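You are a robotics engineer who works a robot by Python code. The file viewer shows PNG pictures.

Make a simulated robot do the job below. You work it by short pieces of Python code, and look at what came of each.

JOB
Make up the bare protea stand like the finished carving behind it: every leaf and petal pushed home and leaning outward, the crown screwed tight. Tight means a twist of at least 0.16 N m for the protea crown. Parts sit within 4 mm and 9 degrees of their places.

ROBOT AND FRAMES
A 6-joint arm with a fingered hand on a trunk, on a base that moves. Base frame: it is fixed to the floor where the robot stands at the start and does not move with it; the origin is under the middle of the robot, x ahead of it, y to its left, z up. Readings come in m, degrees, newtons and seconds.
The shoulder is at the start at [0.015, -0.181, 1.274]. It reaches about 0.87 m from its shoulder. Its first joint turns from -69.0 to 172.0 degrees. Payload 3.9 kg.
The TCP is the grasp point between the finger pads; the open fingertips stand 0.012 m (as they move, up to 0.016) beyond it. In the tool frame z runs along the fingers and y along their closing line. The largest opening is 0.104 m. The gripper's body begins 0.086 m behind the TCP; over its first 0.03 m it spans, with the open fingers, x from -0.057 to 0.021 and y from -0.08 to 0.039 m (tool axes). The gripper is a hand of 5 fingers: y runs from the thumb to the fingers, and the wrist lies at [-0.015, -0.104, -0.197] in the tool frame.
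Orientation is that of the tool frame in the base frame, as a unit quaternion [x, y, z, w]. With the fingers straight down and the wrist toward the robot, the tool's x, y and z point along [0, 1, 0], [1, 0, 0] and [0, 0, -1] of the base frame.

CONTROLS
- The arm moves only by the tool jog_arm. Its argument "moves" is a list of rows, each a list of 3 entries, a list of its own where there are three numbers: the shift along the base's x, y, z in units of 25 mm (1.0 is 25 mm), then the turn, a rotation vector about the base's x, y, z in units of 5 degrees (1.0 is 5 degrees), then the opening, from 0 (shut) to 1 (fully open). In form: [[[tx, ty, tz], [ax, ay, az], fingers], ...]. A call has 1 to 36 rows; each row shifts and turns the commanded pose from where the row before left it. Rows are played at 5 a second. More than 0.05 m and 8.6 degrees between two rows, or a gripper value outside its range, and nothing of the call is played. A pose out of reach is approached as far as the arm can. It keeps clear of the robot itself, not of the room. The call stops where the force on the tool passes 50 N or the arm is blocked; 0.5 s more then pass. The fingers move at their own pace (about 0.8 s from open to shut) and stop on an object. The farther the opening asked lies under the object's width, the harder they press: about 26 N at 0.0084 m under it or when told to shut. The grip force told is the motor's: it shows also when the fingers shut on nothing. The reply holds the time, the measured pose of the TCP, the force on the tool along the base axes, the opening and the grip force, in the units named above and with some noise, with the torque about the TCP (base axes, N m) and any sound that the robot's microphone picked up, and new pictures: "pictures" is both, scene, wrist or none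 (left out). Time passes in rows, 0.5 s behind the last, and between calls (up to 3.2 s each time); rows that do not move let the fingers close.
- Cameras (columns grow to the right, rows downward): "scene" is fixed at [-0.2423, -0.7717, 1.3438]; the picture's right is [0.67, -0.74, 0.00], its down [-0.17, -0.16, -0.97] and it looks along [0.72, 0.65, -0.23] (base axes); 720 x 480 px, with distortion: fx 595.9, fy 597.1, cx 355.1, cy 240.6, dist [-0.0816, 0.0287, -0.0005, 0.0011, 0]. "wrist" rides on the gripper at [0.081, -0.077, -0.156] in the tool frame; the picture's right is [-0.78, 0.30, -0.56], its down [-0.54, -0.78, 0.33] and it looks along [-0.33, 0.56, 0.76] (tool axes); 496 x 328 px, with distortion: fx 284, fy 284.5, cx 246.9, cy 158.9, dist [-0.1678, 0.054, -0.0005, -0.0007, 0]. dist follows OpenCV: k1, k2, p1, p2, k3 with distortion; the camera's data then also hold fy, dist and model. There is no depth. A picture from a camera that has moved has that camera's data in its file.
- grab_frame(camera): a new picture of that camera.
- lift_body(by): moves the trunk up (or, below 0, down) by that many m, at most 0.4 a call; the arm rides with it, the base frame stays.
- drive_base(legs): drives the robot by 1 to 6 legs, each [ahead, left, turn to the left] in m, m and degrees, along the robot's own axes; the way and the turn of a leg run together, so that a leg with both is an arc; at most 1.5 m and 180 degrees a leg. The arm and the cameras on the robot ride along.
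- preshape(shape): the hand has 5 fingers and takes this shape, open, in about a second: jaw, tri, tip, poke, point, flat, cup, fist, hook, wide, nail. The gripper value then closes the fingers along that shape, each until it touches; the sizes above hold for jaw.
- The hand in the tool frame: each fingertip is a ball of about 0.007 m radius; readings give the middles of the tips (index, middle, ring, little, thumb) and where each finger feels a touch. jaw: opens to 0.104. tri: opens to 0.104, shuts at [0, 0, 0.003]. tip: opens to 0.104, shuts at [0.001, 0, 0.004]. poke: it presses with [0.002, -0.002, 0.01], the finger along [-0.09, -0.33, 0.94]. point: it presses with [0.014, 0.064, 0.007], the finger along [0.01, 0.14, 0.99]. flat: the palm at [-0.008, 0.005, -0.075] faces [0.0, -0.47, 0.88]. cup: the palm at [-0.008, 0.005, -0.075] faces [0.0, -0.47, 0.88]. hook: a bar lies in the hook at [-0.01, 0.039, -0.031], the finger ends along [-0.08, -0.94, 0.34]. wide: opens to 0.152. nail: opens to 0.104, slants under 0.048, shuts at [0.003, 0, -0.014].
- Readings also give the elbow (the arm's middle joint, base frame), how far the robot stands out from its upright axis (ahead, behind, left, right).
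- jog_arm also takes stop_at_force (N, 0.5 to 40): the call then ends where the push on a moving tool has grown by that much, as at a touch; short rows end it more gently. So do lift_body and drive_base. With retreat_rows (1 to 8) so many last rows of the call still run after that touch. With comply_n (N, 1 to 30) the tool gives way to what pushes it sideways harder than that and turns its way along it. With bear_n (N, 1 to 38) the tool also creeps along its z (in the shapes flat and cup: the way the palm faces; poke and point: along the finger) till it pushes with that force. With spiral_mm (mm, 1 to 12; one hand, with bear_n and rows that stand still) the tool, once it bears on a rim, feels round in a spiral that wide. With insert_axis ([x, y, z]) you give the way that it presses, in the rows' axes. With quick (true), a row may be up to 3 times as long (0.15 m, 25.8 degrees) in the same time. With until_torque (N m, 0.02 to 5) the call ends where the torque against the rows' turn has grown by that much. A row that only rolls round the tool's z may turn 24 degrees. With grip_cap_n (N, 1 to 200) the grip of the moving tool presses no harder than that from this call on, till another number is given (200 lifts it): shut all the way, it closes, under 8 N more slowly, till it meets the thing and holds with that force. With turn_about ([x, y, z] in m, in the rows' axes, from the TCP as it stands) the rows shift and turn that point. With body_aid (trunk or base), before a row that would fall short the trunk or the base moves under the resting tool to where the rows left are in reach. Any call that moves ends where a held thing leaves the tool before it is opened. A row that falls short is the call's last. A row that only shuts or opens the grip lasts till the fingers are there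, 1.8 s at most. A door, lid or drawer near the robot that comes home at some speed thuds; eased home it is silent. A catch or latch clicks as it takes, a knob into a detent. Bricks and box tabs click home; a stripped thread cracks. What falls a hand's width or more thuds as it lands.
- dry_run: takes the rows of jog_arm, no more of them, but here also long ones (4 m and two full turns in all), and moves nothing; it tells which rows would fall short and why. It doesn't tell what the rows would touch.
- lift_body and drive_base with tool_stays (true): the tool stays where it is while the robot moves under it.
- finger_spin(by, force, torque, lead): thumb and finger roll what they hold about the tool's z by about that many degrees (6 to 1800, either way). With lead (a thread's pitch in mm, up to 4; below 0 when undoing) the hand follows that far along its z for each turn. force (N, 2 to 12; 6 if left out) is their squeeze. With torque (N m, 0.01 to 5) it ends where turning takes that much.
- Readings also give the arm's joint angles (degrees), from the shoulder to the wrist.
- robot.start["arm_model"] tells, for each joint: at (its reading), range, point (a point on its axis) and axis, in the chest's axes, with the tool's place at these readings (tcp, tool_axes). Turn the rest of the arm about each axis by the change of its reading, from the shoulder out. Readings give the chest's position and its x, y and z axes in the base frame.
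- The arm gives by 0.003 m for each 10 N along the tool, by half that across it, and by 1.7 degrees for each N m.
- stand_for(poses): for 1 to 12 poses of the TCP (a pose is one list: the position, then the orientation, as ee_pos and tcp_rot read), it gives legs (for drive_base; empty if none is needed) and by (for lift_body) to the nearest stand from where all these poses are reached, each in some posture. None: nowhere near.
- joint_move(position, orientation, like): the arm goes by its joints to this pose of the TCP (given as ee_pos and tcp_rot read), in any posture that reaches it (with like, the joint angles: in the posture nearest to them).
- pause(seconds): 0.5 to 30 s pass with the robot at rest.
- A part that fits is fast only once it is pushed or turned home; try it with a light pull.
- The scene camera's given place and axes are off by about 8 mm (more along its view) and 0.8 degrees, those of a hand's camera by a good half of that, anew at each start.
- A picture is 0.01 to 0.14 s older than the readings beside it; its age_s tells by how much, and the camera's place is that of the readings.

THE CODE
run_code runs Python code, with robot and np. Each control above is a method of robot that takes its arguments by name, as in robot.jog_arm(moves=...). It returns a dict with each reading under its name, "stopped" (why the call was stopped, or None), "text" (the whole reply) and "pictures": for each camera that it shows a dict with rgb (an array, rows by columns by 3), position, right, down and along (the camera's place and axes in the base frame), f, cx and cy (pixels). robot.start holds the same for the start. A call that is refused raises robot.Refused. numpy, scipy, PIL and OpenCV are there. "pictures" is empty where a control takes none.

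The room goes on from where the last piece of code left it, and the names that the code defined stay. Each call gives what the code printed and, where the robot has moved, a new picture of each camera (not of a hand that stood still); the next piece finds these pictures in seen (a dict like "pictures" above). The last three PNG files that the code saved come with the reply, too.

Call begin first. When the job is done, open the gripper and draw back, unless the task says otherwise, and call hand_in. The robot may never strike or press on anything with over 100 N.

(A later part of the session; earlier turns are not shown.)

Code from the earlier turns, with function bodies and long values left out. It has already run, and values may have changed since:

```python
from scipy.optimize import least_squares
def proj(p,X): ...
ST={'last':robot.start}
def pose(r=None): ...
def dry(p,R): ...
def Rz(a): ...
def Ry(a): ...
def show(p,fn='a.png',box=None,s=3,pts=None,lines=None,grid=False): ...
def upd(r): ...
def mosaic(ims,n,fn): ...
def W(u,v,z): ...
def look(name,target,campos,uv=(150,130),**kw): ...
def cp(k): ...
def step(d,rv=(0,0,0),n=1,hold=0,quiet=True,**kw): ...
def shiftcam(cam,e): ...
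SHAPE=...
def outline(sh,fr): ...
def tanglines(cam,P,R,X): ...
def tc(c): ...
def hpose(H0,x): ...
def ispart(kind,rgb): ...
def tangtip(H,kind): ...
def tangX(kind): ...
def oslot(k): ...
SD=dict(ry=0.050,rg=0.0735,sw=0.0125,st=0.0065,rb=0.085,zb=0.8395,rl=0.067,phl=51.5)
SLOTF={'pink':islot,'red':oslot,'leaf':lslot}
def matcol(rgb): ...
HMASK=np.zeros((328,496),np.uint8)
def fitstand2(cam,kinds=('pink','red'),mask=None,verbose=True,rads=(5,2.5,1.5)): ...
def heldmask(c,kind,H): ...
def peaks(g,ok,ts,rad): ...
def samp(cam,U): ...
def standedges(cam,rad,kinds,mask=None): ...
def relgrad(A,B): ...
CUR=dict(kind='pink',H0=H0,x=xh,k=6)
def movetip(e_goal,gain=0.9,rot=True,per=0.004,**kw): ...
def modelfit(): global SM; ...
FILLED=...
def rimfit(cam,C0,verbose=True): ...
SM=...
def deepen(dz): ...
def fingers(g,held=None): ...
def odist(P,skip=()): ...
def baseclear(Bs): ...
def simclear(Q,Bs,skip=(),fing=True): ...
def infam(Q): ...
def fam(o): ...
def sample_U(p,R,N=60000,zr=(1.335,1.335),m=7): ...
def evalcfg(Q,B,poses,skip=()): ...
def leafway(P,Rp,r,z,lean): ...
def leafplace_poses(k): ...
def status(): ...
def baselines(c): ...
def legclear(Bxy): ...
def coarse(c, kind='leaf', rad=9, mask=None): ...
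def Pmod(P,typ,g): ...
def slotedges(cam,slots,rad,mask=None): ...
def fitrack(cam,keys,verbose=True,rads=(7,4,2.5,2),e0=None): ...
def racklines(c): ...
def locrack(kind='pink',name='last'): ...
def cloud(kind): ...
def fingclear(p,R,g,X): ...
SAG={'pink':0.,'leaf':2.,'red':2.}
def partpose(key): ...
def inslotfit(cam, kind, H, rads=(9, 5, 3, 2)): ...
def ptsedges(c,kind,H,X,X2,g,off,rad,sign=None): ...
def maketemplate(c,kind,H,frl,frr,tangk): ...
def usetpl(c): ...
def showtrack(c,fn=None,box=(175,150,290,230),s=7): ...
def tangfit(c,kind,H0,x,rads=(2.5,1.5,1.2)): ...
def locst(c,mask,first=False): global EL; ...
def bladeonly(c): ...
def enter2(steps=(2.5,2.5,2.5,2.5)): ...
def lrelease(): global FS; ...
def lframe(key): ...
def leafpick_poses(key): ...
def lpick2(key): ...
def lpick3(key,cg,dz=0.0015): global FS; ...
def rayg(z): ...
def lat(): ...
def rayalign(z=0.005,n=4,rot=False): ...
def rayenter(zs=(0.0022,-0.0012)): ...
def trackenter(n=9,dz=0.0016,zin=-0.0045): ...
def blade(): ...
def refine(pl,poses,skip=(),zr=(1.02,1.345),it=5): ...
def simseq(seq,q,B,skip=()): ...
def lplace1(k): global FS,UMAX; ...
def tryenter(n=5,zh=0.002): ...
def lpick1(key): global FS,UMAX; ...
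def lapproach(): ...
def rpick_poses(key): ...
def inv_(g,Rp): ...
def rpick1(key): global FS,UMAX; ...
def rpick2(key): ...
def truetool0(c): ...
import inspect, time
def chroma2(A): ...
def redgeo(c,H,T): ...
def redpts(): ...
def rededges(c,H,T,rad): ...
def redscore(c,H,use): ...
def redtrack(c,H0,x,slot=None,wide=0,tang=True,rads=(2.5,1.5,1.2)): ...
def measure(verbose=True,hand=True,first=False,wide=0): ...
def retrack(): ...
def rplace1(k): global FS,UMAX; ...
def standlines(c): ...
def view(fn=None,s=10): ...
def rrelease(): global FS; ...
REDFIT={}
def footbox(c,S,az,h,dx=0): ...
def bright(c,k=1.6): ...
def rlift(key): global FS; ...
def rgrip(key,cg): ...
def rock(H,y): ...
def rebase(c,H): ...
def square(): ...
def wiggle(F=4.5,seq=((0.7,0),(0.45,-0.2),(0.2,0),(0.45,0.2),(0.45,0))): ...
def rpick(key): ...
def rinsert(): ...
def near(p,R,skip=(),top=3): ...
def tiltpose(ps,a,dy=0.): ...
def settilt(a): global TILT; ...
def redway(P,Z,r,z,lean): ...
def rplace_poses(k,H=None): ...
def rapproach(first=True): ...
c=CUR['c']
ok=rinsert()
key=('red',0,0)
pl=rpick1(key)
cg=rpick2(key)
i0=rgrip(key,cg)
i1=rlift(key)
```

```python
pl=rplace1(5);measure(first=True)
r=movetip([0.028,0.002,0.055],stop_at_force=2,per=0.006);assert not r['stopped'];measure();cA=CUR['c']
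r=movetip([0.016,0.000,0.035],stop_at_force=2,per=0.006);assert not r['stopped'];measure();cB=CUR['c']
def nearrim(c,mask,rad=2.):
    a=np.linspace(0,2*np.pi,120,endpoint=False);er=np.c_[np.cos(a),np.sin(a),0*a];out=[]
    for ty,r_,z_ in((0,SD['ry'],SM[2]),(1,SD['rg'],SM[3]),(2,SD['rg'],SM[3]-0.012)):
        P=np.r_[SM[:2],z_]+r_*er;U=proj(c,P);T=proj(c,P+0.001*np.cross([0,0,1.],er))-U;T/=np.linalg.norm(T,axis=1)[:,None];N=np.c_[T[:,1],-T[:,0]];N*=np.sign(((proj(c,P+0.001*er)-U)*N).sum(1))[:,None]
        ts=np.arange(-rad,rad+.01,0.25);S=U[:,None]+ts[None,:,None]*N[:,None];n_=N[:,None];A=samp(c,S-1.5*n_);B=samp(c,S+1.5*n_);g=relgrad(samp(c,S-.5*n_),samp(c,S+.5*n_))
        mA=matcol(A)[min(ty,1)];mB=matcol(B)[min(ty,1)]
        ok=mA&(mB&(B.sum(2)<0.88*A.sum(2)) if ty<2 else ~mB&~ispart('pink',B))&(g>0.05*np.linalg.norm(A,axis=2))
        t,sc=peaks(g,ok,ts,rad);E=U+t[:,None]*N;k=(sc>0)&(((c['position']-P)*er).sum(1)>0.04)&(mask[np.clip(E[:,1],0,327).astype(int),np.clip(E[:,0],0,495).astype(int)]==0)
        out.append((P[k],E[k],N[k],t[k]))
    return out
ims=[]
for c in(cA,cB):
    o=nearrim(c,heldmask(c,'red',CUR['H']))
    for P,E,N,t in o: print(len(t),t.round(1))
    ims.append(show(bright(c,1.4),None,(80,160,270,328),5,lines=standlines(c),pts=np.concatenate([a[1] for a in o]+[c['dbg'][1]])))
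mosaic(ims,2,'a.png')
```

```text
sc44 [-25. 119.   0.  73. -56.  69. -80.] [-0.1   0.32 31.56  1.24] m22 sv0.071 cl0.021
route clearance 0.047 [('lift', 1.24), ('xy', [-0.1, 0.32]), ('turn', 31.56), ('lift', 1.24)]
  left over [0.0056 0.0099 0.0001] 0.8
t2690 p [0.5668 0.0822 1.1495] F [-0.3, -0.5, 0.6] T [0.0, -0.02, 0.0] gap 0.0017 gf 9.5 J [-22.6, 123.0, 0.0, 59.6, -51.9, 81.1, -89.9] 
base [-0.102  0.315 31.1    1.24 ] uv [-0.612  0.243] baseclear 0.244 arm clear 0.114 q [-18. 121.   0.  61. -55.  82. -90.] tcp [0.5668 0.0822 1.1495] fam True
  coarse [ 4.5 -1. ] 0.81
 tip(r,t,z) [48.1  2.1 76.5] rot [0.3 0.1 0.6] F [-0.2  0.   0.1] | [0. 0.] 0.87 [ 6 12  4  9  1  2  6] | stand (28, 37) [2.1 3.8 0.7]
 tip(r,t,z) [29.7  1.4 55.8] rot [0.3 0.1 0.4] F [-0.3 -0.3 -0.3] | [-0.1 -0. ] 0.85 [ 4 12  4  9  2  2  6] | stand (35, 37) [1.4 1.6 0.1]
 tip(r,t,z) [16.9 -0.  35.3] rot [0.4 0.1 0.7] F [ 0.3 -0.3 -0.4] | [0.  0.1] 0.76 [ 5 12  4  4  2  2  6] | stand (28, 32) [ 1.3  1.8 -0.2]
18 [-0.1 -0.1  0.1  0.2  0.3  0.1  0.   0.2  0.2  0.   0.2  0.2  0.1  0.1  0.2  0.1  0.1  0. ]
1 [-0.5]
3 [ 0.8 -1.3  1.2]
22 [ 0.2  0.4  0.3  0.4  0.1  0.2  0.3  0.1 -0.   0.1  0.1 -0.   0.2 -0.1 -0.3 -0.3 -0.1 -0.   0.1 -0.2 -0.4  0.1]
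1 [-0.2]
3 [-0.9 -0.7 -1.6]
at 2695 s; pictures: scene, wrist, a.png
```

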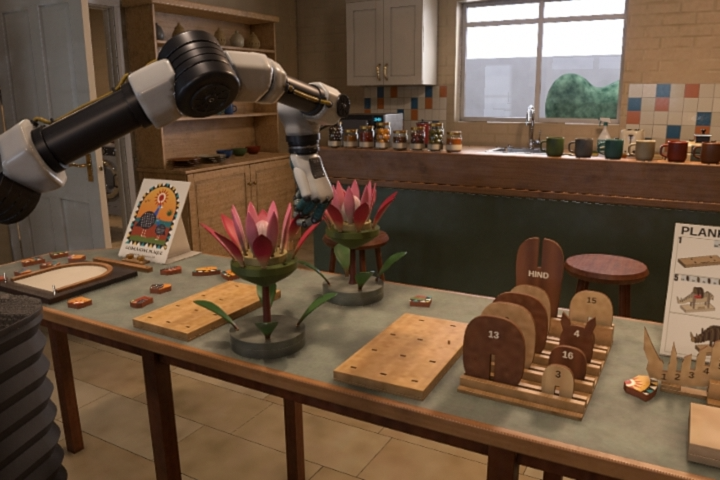

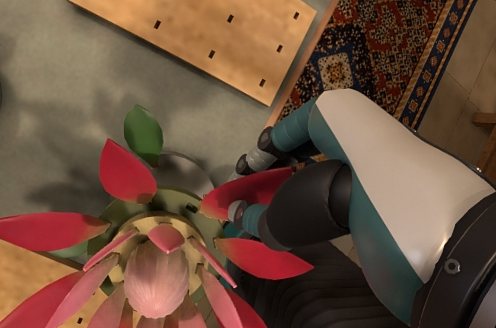

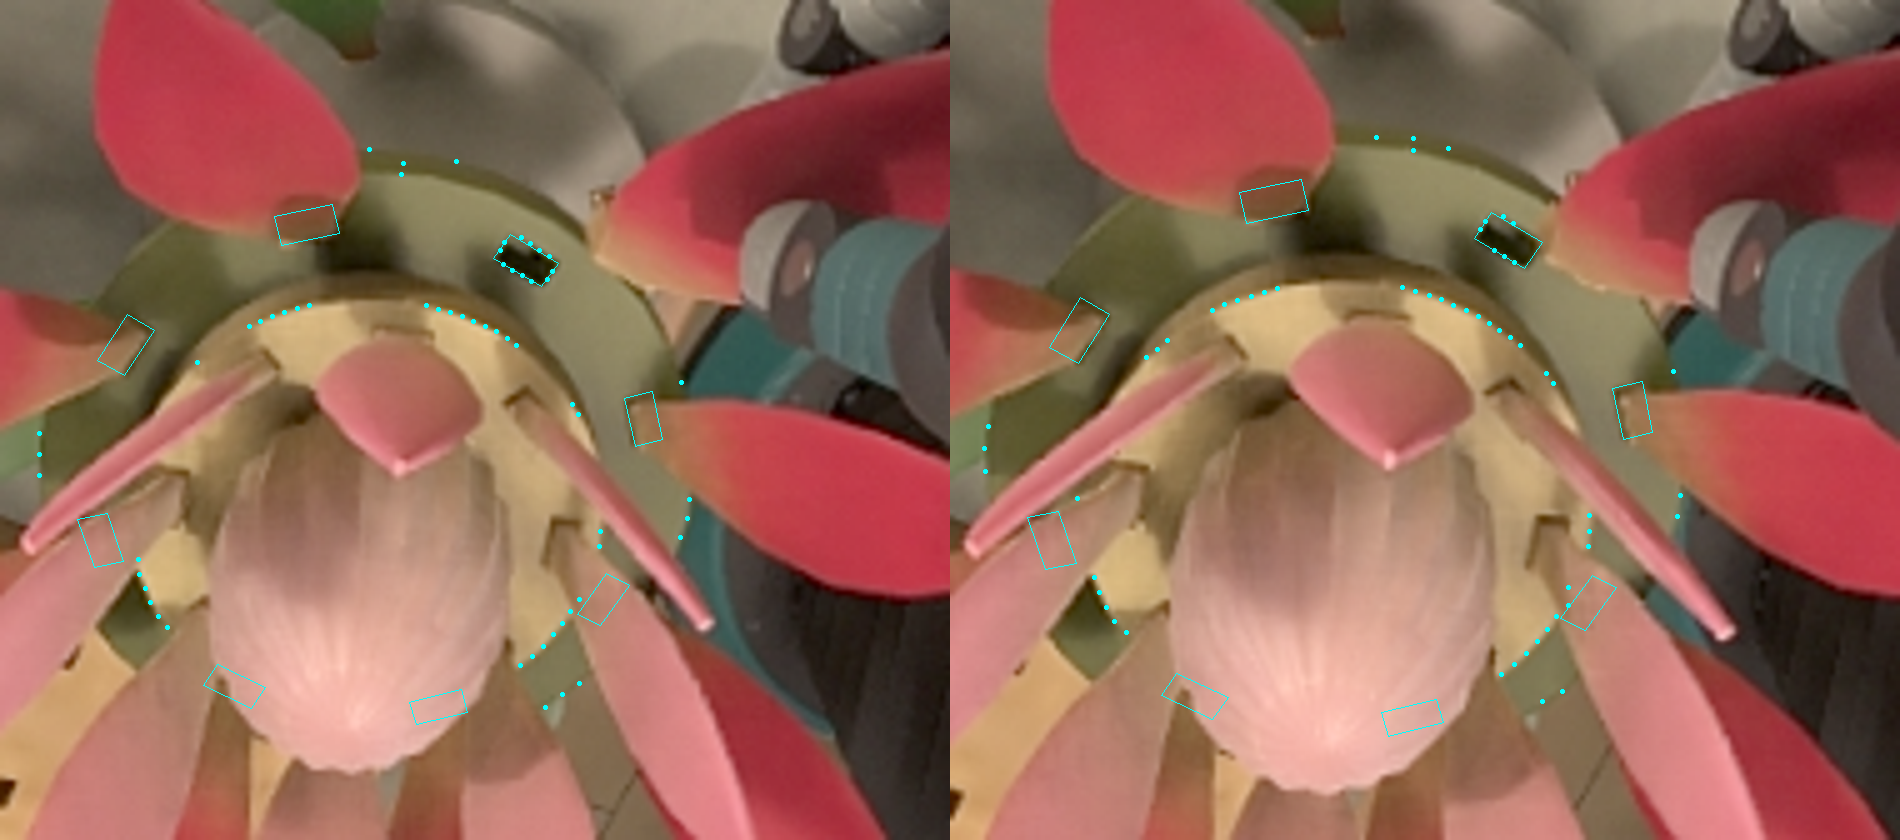

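```python
standedges0=standedges
def standedges(cam,rad,kinds,mask=None):
    P,E,N,typ,Nn=standedges0(cam,rad,kinds,mask)
    if 'pink' in kinds:
        P2,E2,N2,t=nearrim(cam,HMASK if mask is None else mask,min(rad,2.5))[0]
        P,E,N,typ,Nn=np.r_[P,P2],np.r_[E,E2],np.r_[N,N2],np.r_[typ,np.zeros(len(P2),int)],np.r_[Nn,np.zeros((len(P2),3))]
    return P,E,N,typ,Nn
S5=oslot(5)[0]
for c in(cA,cB):
    m=heldmask(c,'red',CUR['H']);c1_=fitstand2(c,mask=m,verbose=False);FILLED[('red',5)]=True
    c2_=fitstand2(shiftcam(c,np.r_[0.001,-0.001,0,0,0,0]),mask=m,verbose=False);del FILLED[('red',5)]
    P,E,N,typ,Nn,r_=c1_['dbg'];k=typ>=3;d=np.linalg.lstsq(N[k],-r_[k],rcond=None)[0]
    print(proj(c1_,S5).round(2),'slot seen at',(proj(c1_,S5)+d).round(2),'rims only',proj(c2_,S5).round(2),c1_['q'],c2_['q'])
```

```text
[184.85 211.7 ] slot seen at [184.97 211.68] rims only [184.8  211.68] (55, 57) (44, 46)
[191.38 207.67] slot seen at [191.39 207.61] rims only [191.37 207.69] (51, 56) (44, 48)
at 2695 s; pictures: none, as the robot has not moved
```

```python
r=movetip([0.004,0.003,0.015],stop_at_force=2);assert not r['stopped'];measure();i1=view()
r=movetip(rayg(0.005),rot=False,stop_at_force=2);assert not r['stopped'];measure()
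assert CUR['q']>0.7 and CUR['c']['q'][0]>25
ok=rinsert();print(ok)
```

```text
tip(r,t,z) [ 5.4  2.  14.4] rot [0.8 0.2 0.9] F [-0.3  0.2 -0.4] | [ 0.3 -0.1] 0.76 [ 6 12  4  2  4  1  6] | stand (45, 48) [0.2 2.  1.9]
 tip(r,t,z) [1.5 2.5 5.1] rot [0.8 0.2 1.2] F [ 0.1 -0.7  0.3] | [-0.1 -0. ] 0.89 [ 6 12  4  7  4  2  6] | stand (37, 39) [0.9 2.6 1.7]
 tip(r,t,z) [0.6 0.7 1.8] rot [0.9 0.1 1. ] F [ 0.4 -0.  -0.3] | [0.2 0.2] 0.85 [ 6 12  4  5  4  2  6] | stand (45, 47) [1.7 2.3 1.3]
 tip(r,t,z) [ 0.1  1.1 -3.3] rot [ 1.4 -0.8  1. ] F [ 0.3 -0.3 -0.3] | [0.6 1.2] 0.91 [ 6 12  4  0  0  2  6] | stand (42, 43) [0.6 1.5 1.8]
  try 0 
 tip(r,t,z) [ 0.1  1.5 -5.8] rot [ 1.4 -0.4  1.1] F [ 0.3 -0.2  0.1] | [ 0.1 -0.6] 0.91 [ 6 12  4  0  0  2  6] | stand (38, 42) [1.4 1.4 1.8]
entered True
[[  0.2   0.3   0.1   0.1   0.1   0.5  -0.5  -0.1  -0.4  -0.4]
 [  1.1   0.8   0.9   1.5   1.2   1.4   1.4   1.1   1.3   1.2]
 [ -7.   -9.3 -10.1 -11.2 -11.9 -13.9 -14.2 -14.3 -14.5 -14.8]
 [  0.1  -0.1   0.5   0.    0.2   0.4   0.5   0.8   2.    2.7]
 [ -0.3   0.2  -0.2   0.3   0.1  -0.1   0.6   0.2   0.    0.1]
 [  0.4   0.3  -0.6  -0.   -0.1   0.1   0.7   2.6   4.3   6.6]]
  seat F 6.6 z -14.8
[[ -0.1   1.2 -14.7   1.    0.1   0.5   2.2  -0.    4.8]
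 [ -0.1   1.1 -14.7   0.9   0.1   0.4   2.4  -0.5   4.7]
 [ -0.1   1.2 -14.4   1.    1.1   0.6   1.8  -0.4   4.1]
 [ -0.2   1.3 -14.3   2.1   1.5   0.5   1.8   0.2   4. ]
 [ -0.2   1.3 -14.3   2.1   1.5   0.5   1.8   0.2   4. ]]
True
at 2726 s; pictures: scene, wrist, b.png, a.png, c.png
```

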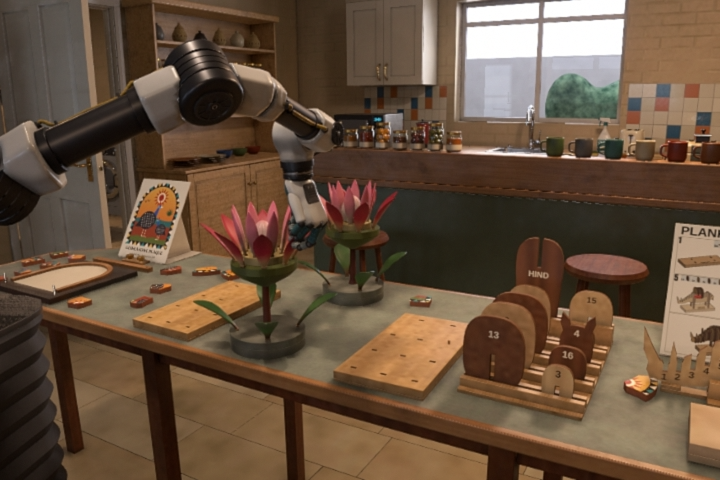

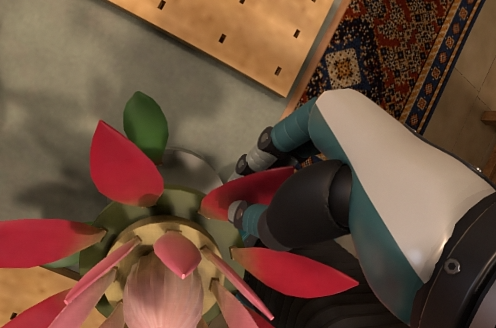

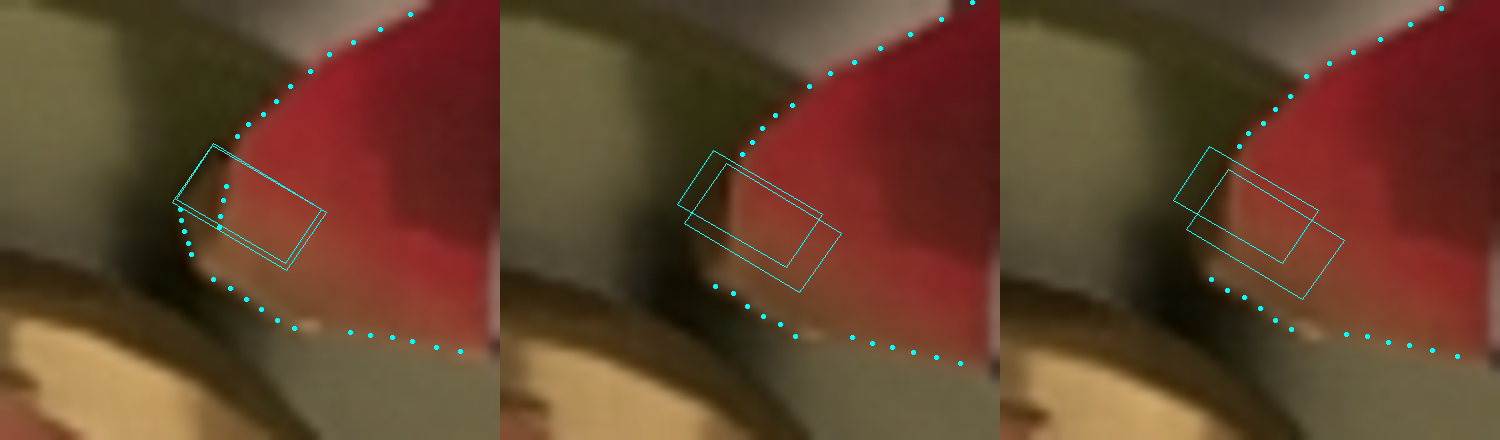

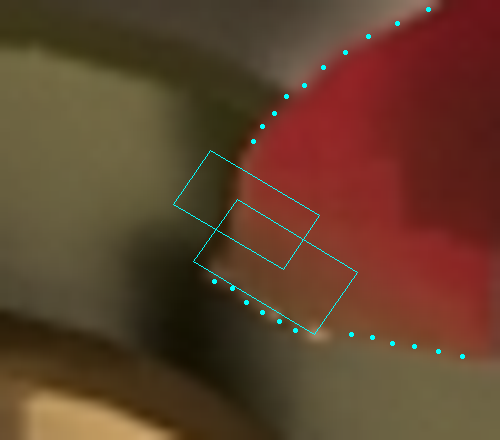

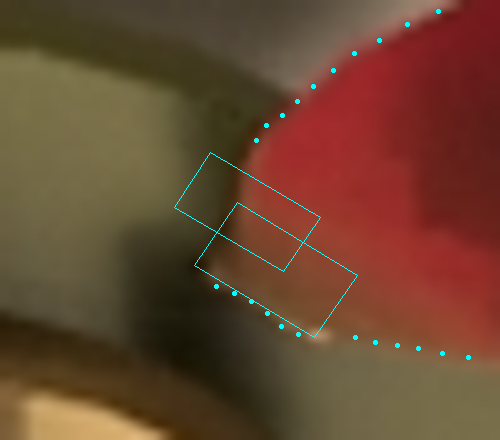

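```python
assert rrelease()
for k in REDFIT: print(k,REDFIT[k].round(1))
UMAX=-0.47;FS=fingers(0.45)
c=look('f1',np.r_[SM[:2],1.03],W(-0.06,-0.29,1.17),uv=(130,150),minc=0.045);status();show(cp('f1'),'a.png',None,4)
```

```text
red 5 offset mm/deg [ 2.3  0.2  3.1 -0.7  2.1 -1.2] [72, 73, 73] med 0.16
6 [ 2.3 -0.1  3.1 -0.6  2.2 -1.2]
7 [ 3.7 -0.2  3.6 -0.6  1.2 -0.7]
0 [ 2.8 -0.4  2.7 -0.7  1.7 -1.2]
1 [ 2.7  0.   3.6 -0.9  1.8 -1.3]
2 [ 2.4  0.2  4.3  0.5  2.2 -1.1]
3 [ 2.4 -0.1  3.4 -0.9  2.1 -0.5]
4 [ 2.   0.3  3.1  0.3  2.6 -1.1]
5 [ 2.3  0.2  3.1 -0.7  2.1 -1.2]
  sc49 [-43. 121.   0.  77.  35.  63. 127.] [-0.07  0.18 22.16  1.16] [0.5768 0.0558 1.0242] [-0.4468  0.766  -0.4622]
route clearance 0.032 [('lift', 1.34), ('xy', [-0.07, 0.18]), ('turn', 22.16), ('lift', 1.16)]
  left over [-0.0105 -0.0047  0.0009] 0.6
t2759 p [0.5763 0.0552 1.0224] F [0.2, 0.7, 0.1] T [0.02, -0.01, 0.0] gap 0.0463 gf 0.1 J [-51.1, 125.3, 0.0, 70.3, 42.6, 67.6, 125.3] 
base [-0.063  0.183 22.7    1.163] uv [-0.606  0.105] baseclear 0.242 arm clear 0.071 q [-42. 119.   0.  78.  34.  62. 127.] tcp [0.577  0.0561 1.0222] fam True
at 2760 s; pictures: scene, wrist, c.png, a.png
```

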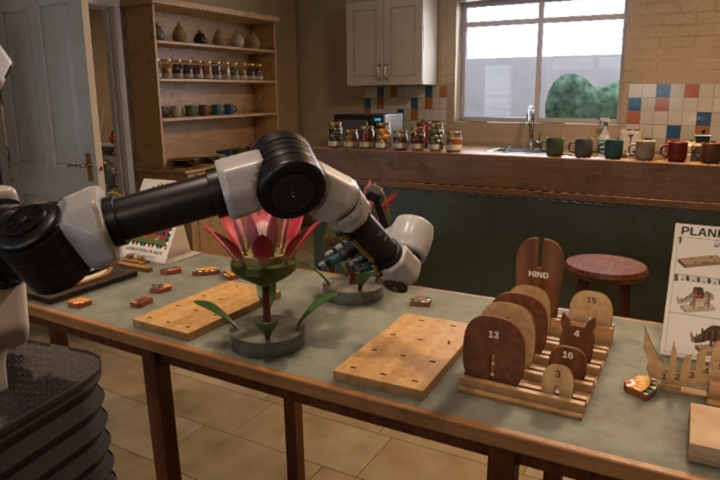

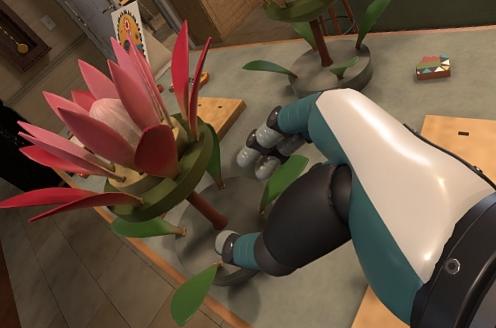

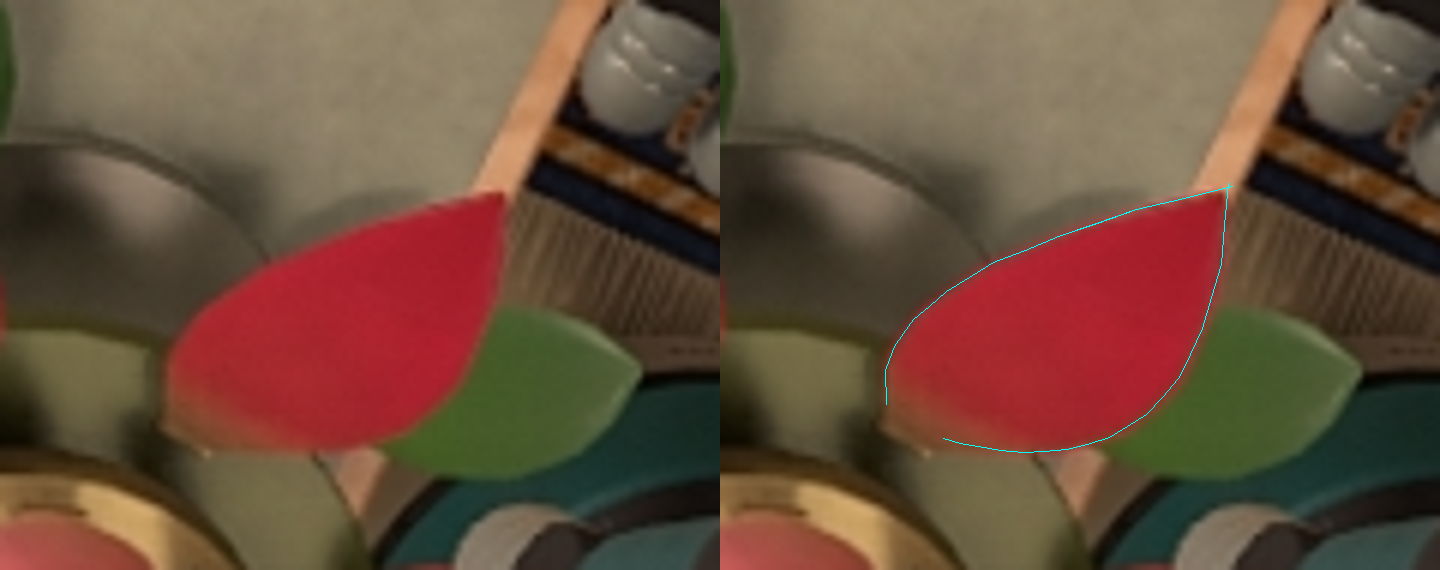

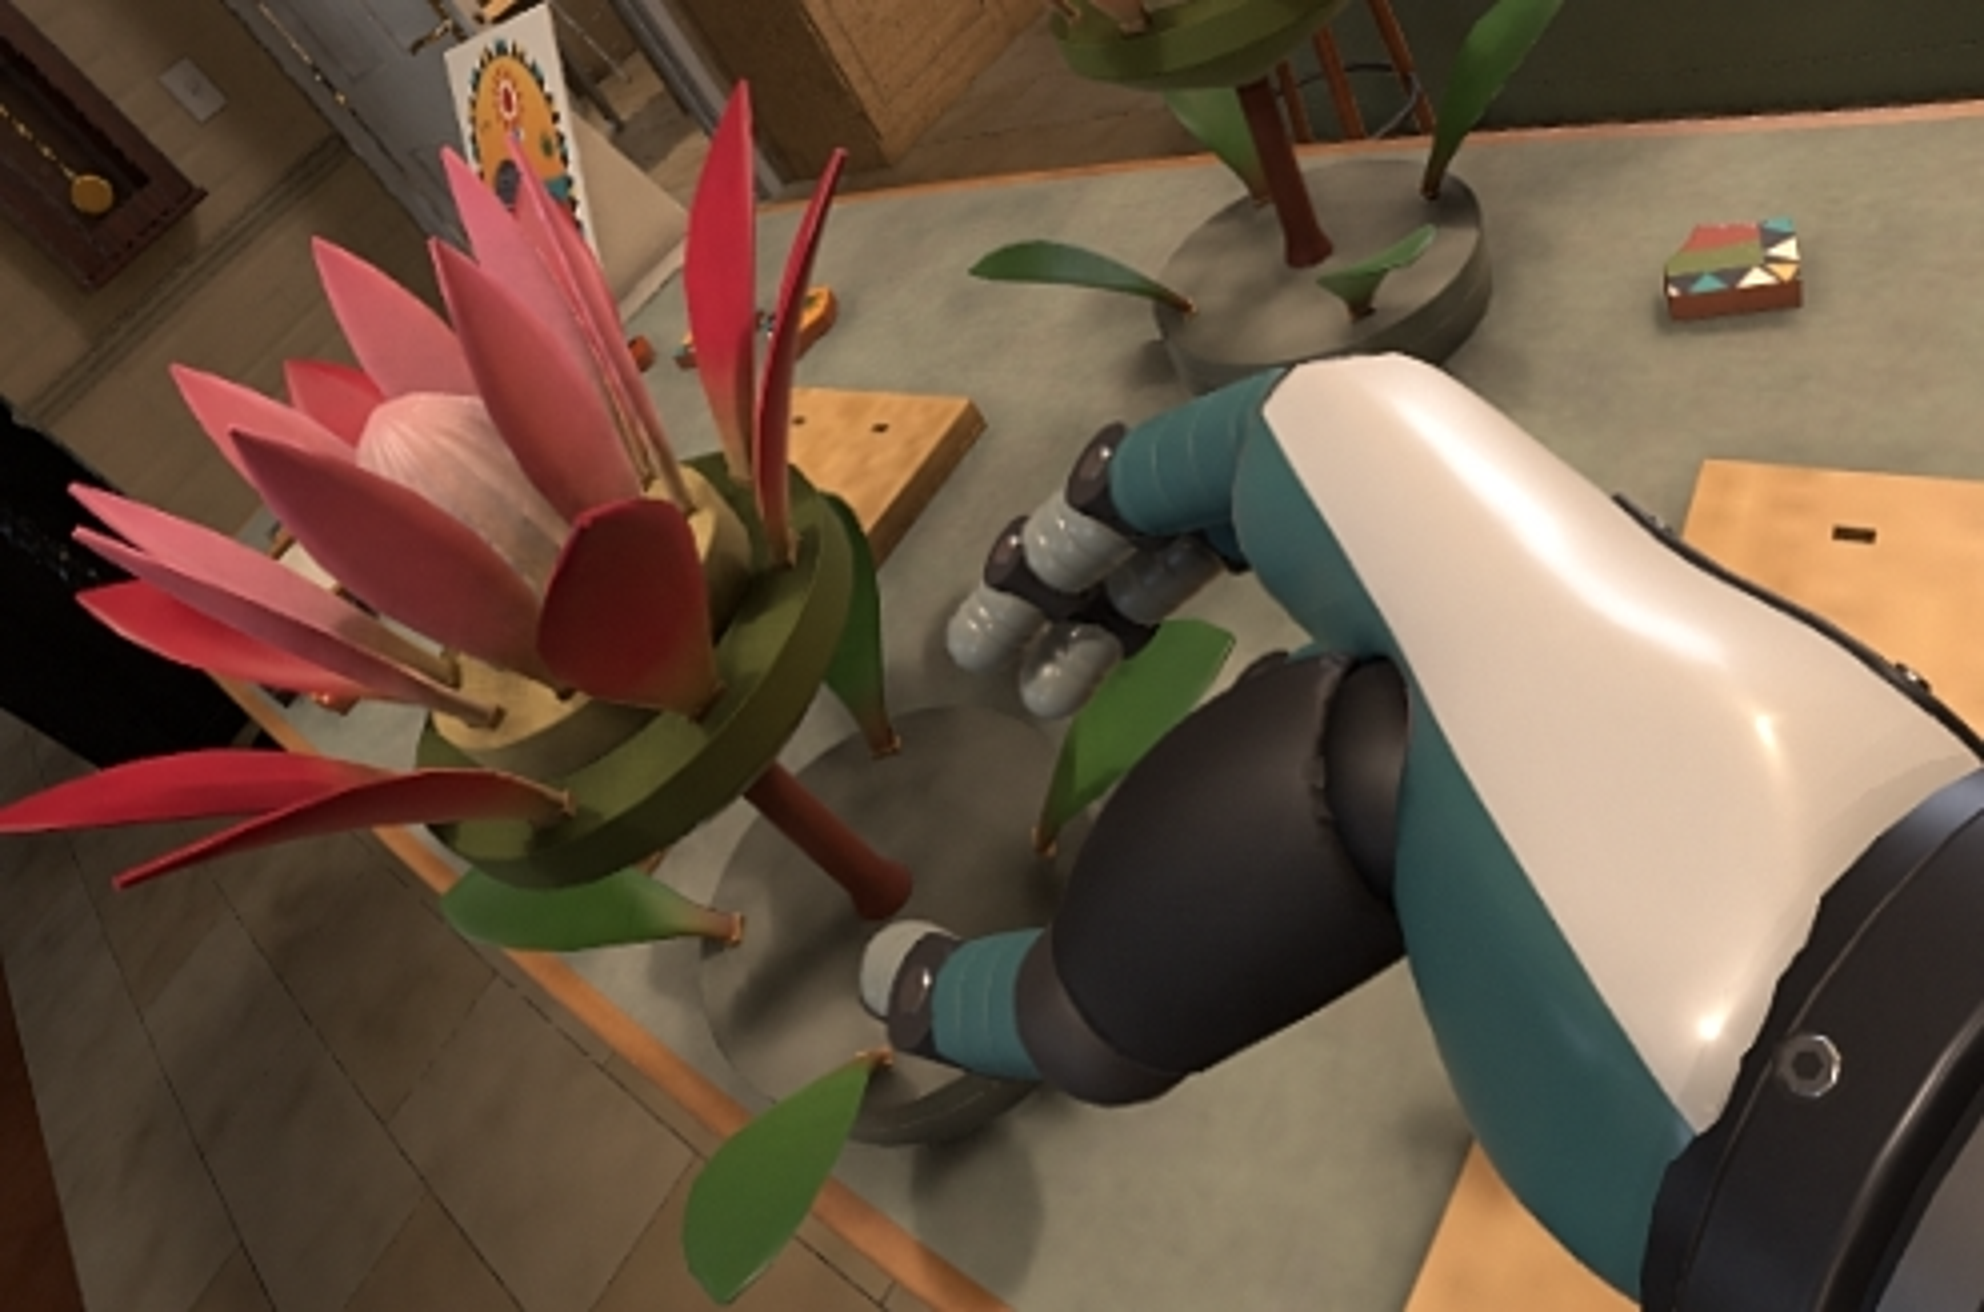

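```python
c=look('f2',np.r_[SM[:2],1.03],W(-0.03,0.30,1.17),uv=(140,140),minc=0.045);status();show(cp('f2'),'a.png',None,4)
```

```text
sc46 [-43. 127.   0.  65. -91.  90.  81.] [-0.19  0.53 55.5   1.2 ] [0.5528 0.404  1.0507] [ 0.6071 -0.7927 -0.0553]
route clearance 0.022 [('lift', 1.2), ('xy', [-0.19, 0.53]), ('turn', 55.5), ('lift', 1.2)]
  left over [ 0.0029  0.0093 -0.0035] 0.1
t2777 p [0.5515 0.4044 1.0511] F [0.0, 0.5, -0.9] T [0.0, 0.02, -0.01] gap 0.0463 gf 0.1 J [-47.3, 131.1, 0.0, 61.5, -86.7, 89.3, 79.0] 
base [-0.193  0.528 55.1    1.197] uv [-0.649  0.471] baseclear 0.269 arm clear 0.087 q [-43. 129.   0.  65. -90.  90.  80.] tcp [0.552  0.4048 1.051 ] fam True
at 2778 s; pictures: scene, wrist, a.png
```

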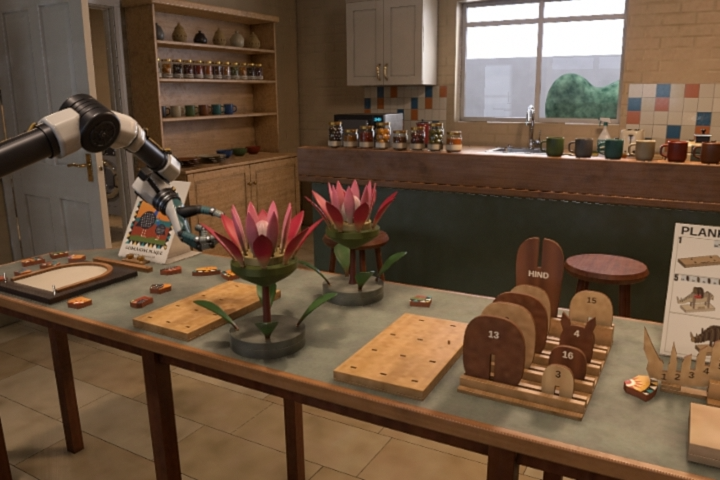

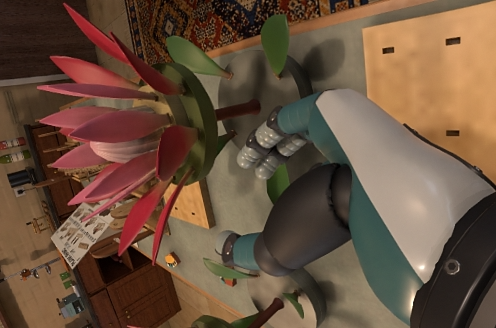

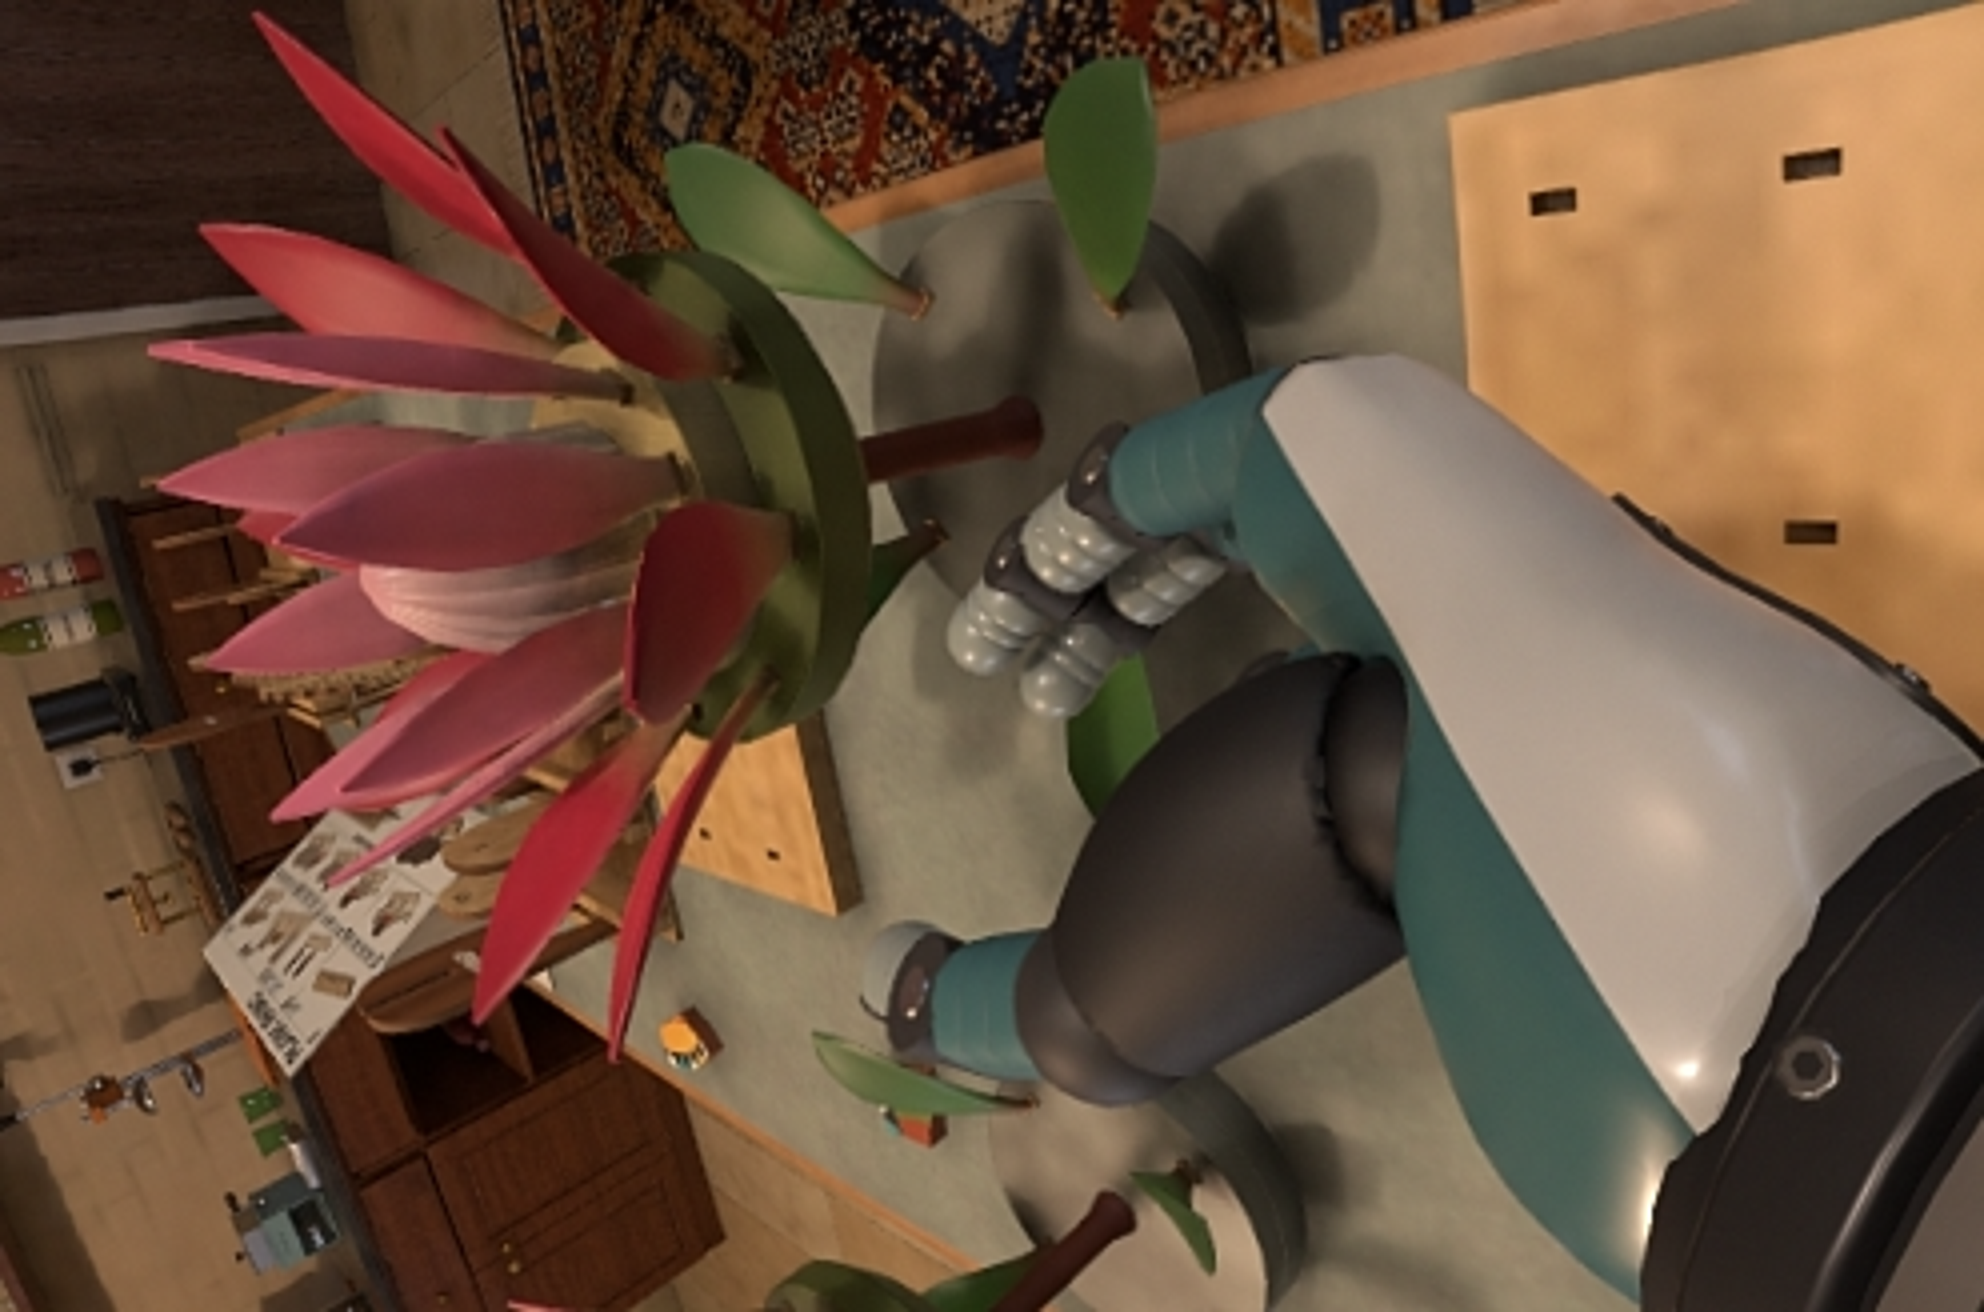

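```python
c=look('f3',np.r_[SM[:2],1.05],W(-0.03,0.0,1.42),uv=(125,150),minc=0.06);status();show(cp('f3'),'a.png',None,4)
```

```text
sc49 [  -9.  125.    0.   56.  -63.   86. -126.] [-0.18  0.47 29.22  1.24] [0.4713 0.1691 1.2421] [-0.1881  0.3417 -0.9208]
route clearance 0.018 [('lift', 1.24), ('xy', [-0.18, 0.47]), ('turn', 29.22), ('lift', 1.24)]
Traceback (most recent call last):
  File "code249", line 1, in <module>
    c=look('f3',np.r_[SM[:2],1.05],W(-0.03,0.0,1.42),uv=(125,150),minc=0.06);status();show(cp('f3'),'a.png',None,4)
  File "code31", line 5, in look
    travel(*vp);upd(robot.pause(seconds=0.5));return snap(name)
    ~~~~~~^^^^^
  File "code29", line 76, in travel
    assert m>=minc,'route too tight'
           ^^^^^^^
AssertionError: route too tight
at 2778 s; pictures: none, as the robot has not moved
```

```python
p,R=pose();d=np.array([-0.04,0.04,0.0])
print(dry(p+d+[0,0,0.12],R) if False else '')
r=step(d,n=4,stop_at_force=3);print(r['stopped']);r=upd(robot.lift_body(by=0.12));print(r['stopped']);status()
c=look('f3',np.r_[SM[:2],1.05],W(-0.03,0.0,1.43),uv=(125,150),minc=0.06);status();show(cp('f3'),'a.png',None,4)
```

```text
None
None
base [-0.193  0.528 55.1    1.319] uv [-0.649  0.471] baseclear 0.291 arm clear 0.137 q [-53. 138.   0.  65. -80.  89.  85.] tcp [0.5118 0.4444 1.1684] fam True
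  sc50 [-11. 124.   0.  63. -64.  95. -58.] [-0.18  0.52 31.51  1.28] [0.455  0.2507 1.2524] [ 0.2174  0.4049 -0.8882]
route clearance 0.087 [('lift', 1.32), ('xy', [-0.18, 0.52]), ('turn', 31.51), ('lift', 1.28)]
  left over [ 0.001   0.0044 -0.0018] 0.6
t2792 p [0.4548 0.2491 1.2516] F [0.0, 0.6, -0.2] T [-0.01, 0.04, 0.0] gap 0.0463 gf 0.1 J [-15.6, 126.3, 0.0, 61.8, -60.6, 93.6, -58.6] 
base [-0.18   0.517 31.7    1.284] uv [-0.638  0.457] baseclear 0.278 arm clear 0.160 q [-10. 123.   0.  64. -65.  96. -57.] tcp [0.4548 0.2486 1.2514] fam True
at 2793 s; pictures: scene, wrist, a.png
```

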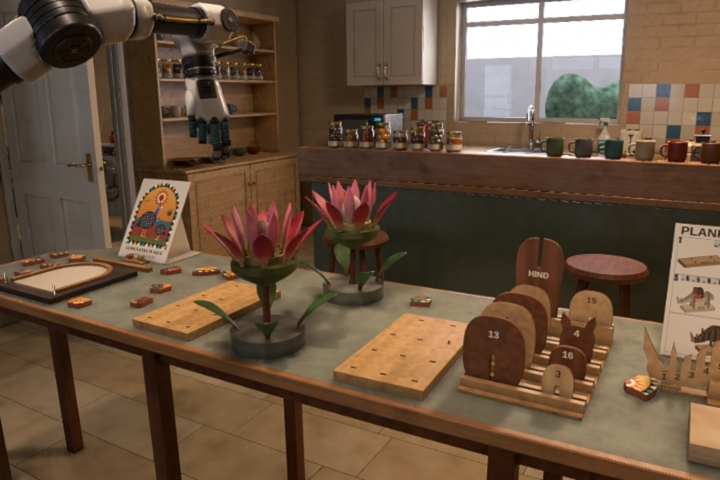

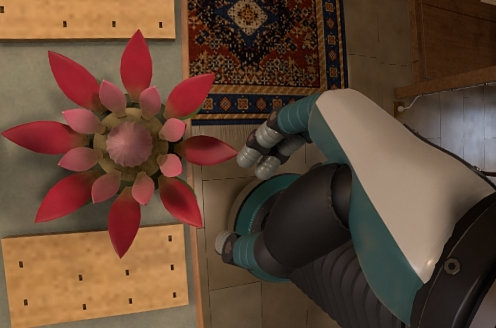

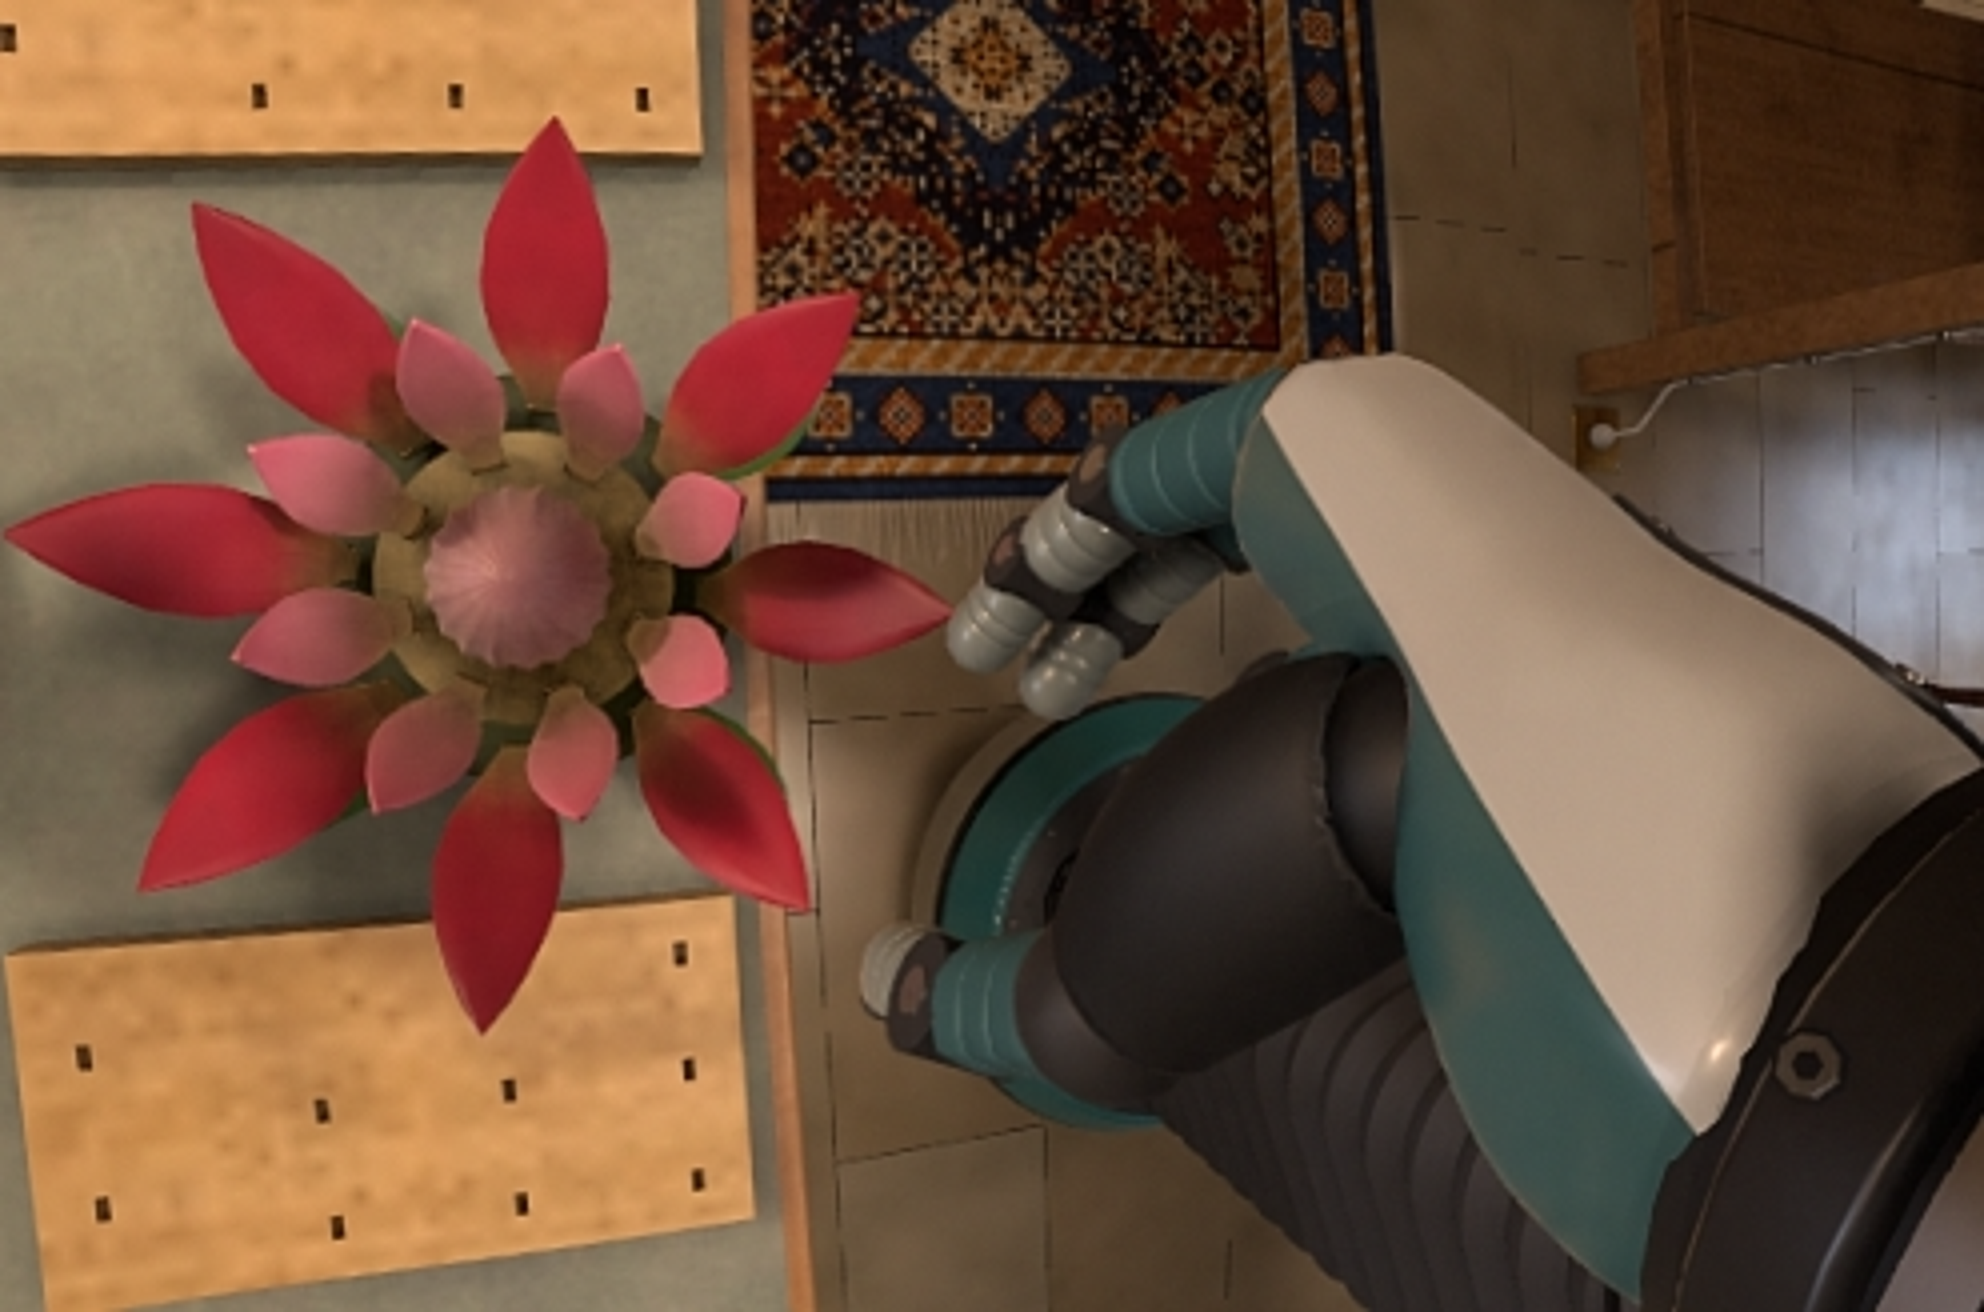

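```python
picks={'f1':[(742,80),(843,150),(115,886),(76,597),(286,362),(445,146),(314,237),(430,239),(172,366),(230,431),(70,486),(74,531),(512,136)],
'f2':[(254,12),(441,127),(200,230),(474,1022),(613,1062),(149,352),(159,487),(275,543),(205,665),(272,820),(341,791),(329,885)],
'f3':[(555,115),(192,203),(5,537),(138,892),(483,1034),(809,910),(957,612),(858,294),(413,319),(249,449),(232,657),(376,814),(582,821),(728,694),(745,497),(620,345)]}
cams={n:rimfit(cp(n),SM[:2]) for n in picks}
def tipnom(kind,k,C=None,ph=0):
    S,az=SLOTF[kind](k);t=outline(SHAPE[kind],np.array([1.])).mean((0,1))[0]
    return S+(Rz(az)*Ry(SAG.get(kind,0))).apply(t+[0.001,0,0.002]),S,az
for kind in('red','pink'):
    for k in range(8):
        X0,S,az=tipnom(kind,k);ob=[]
        for n,c in cams.items():
            U=(np.array(picks[n])+.5)/4-.5;d=np.linalg.norm(U-proj(c,X0),axis=1)
            if d.min()<5.5: ob.append((c,U[d.argmin()]))
        if len(ob)<2: print(kind,k,'one view');continue
        s=least_squares(lambda X:np.concatenate([proj(c,X)-u for c,u in ob]),X0,x_scale=.001)
        print(kind,k,len(ob),(Rz(-az).apply(s.x-S)*1000).round(1),'res %.1f'%np.abs(s.fun).max())
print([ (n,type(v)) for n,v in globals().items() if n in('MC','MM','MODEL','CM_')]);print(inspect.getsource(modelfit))
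```

```text
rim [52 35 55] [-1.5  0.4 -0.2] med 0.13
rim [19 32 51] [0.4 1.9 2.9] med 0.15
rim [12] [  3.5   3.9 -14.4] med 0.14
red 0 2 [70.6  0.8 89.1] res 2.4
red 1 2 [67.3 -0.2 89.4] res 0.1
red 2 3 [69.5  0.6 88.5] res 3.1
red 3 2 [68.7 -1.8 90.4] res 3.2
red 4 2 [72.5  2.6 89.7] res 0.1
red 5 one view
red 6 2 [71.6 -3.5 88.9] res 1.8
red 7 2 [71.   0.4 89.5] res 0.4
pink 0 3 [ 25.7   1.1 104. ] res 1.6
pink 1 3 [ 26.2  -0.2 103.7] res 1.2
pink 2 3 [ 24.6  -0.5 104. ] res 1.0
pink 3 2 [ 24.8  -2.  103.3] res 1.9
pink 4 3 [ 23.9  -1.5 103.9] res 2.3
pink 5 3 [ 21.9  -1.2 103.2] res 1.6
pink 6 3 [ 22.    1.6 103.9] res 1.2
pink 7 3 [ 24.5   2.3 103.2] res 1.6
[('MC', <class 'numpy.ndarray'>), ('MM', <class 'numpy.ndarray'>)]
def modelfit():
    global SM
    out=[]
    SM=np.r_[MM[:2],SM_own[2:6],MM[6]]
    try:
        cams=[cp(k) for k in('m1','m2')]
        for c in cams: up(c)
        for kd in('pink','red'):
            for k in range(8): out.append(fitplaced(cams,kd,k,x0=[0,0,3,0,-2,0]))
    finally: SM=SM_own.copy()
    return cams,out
at 2793 s; pictures: none, as the robot has not moved
```

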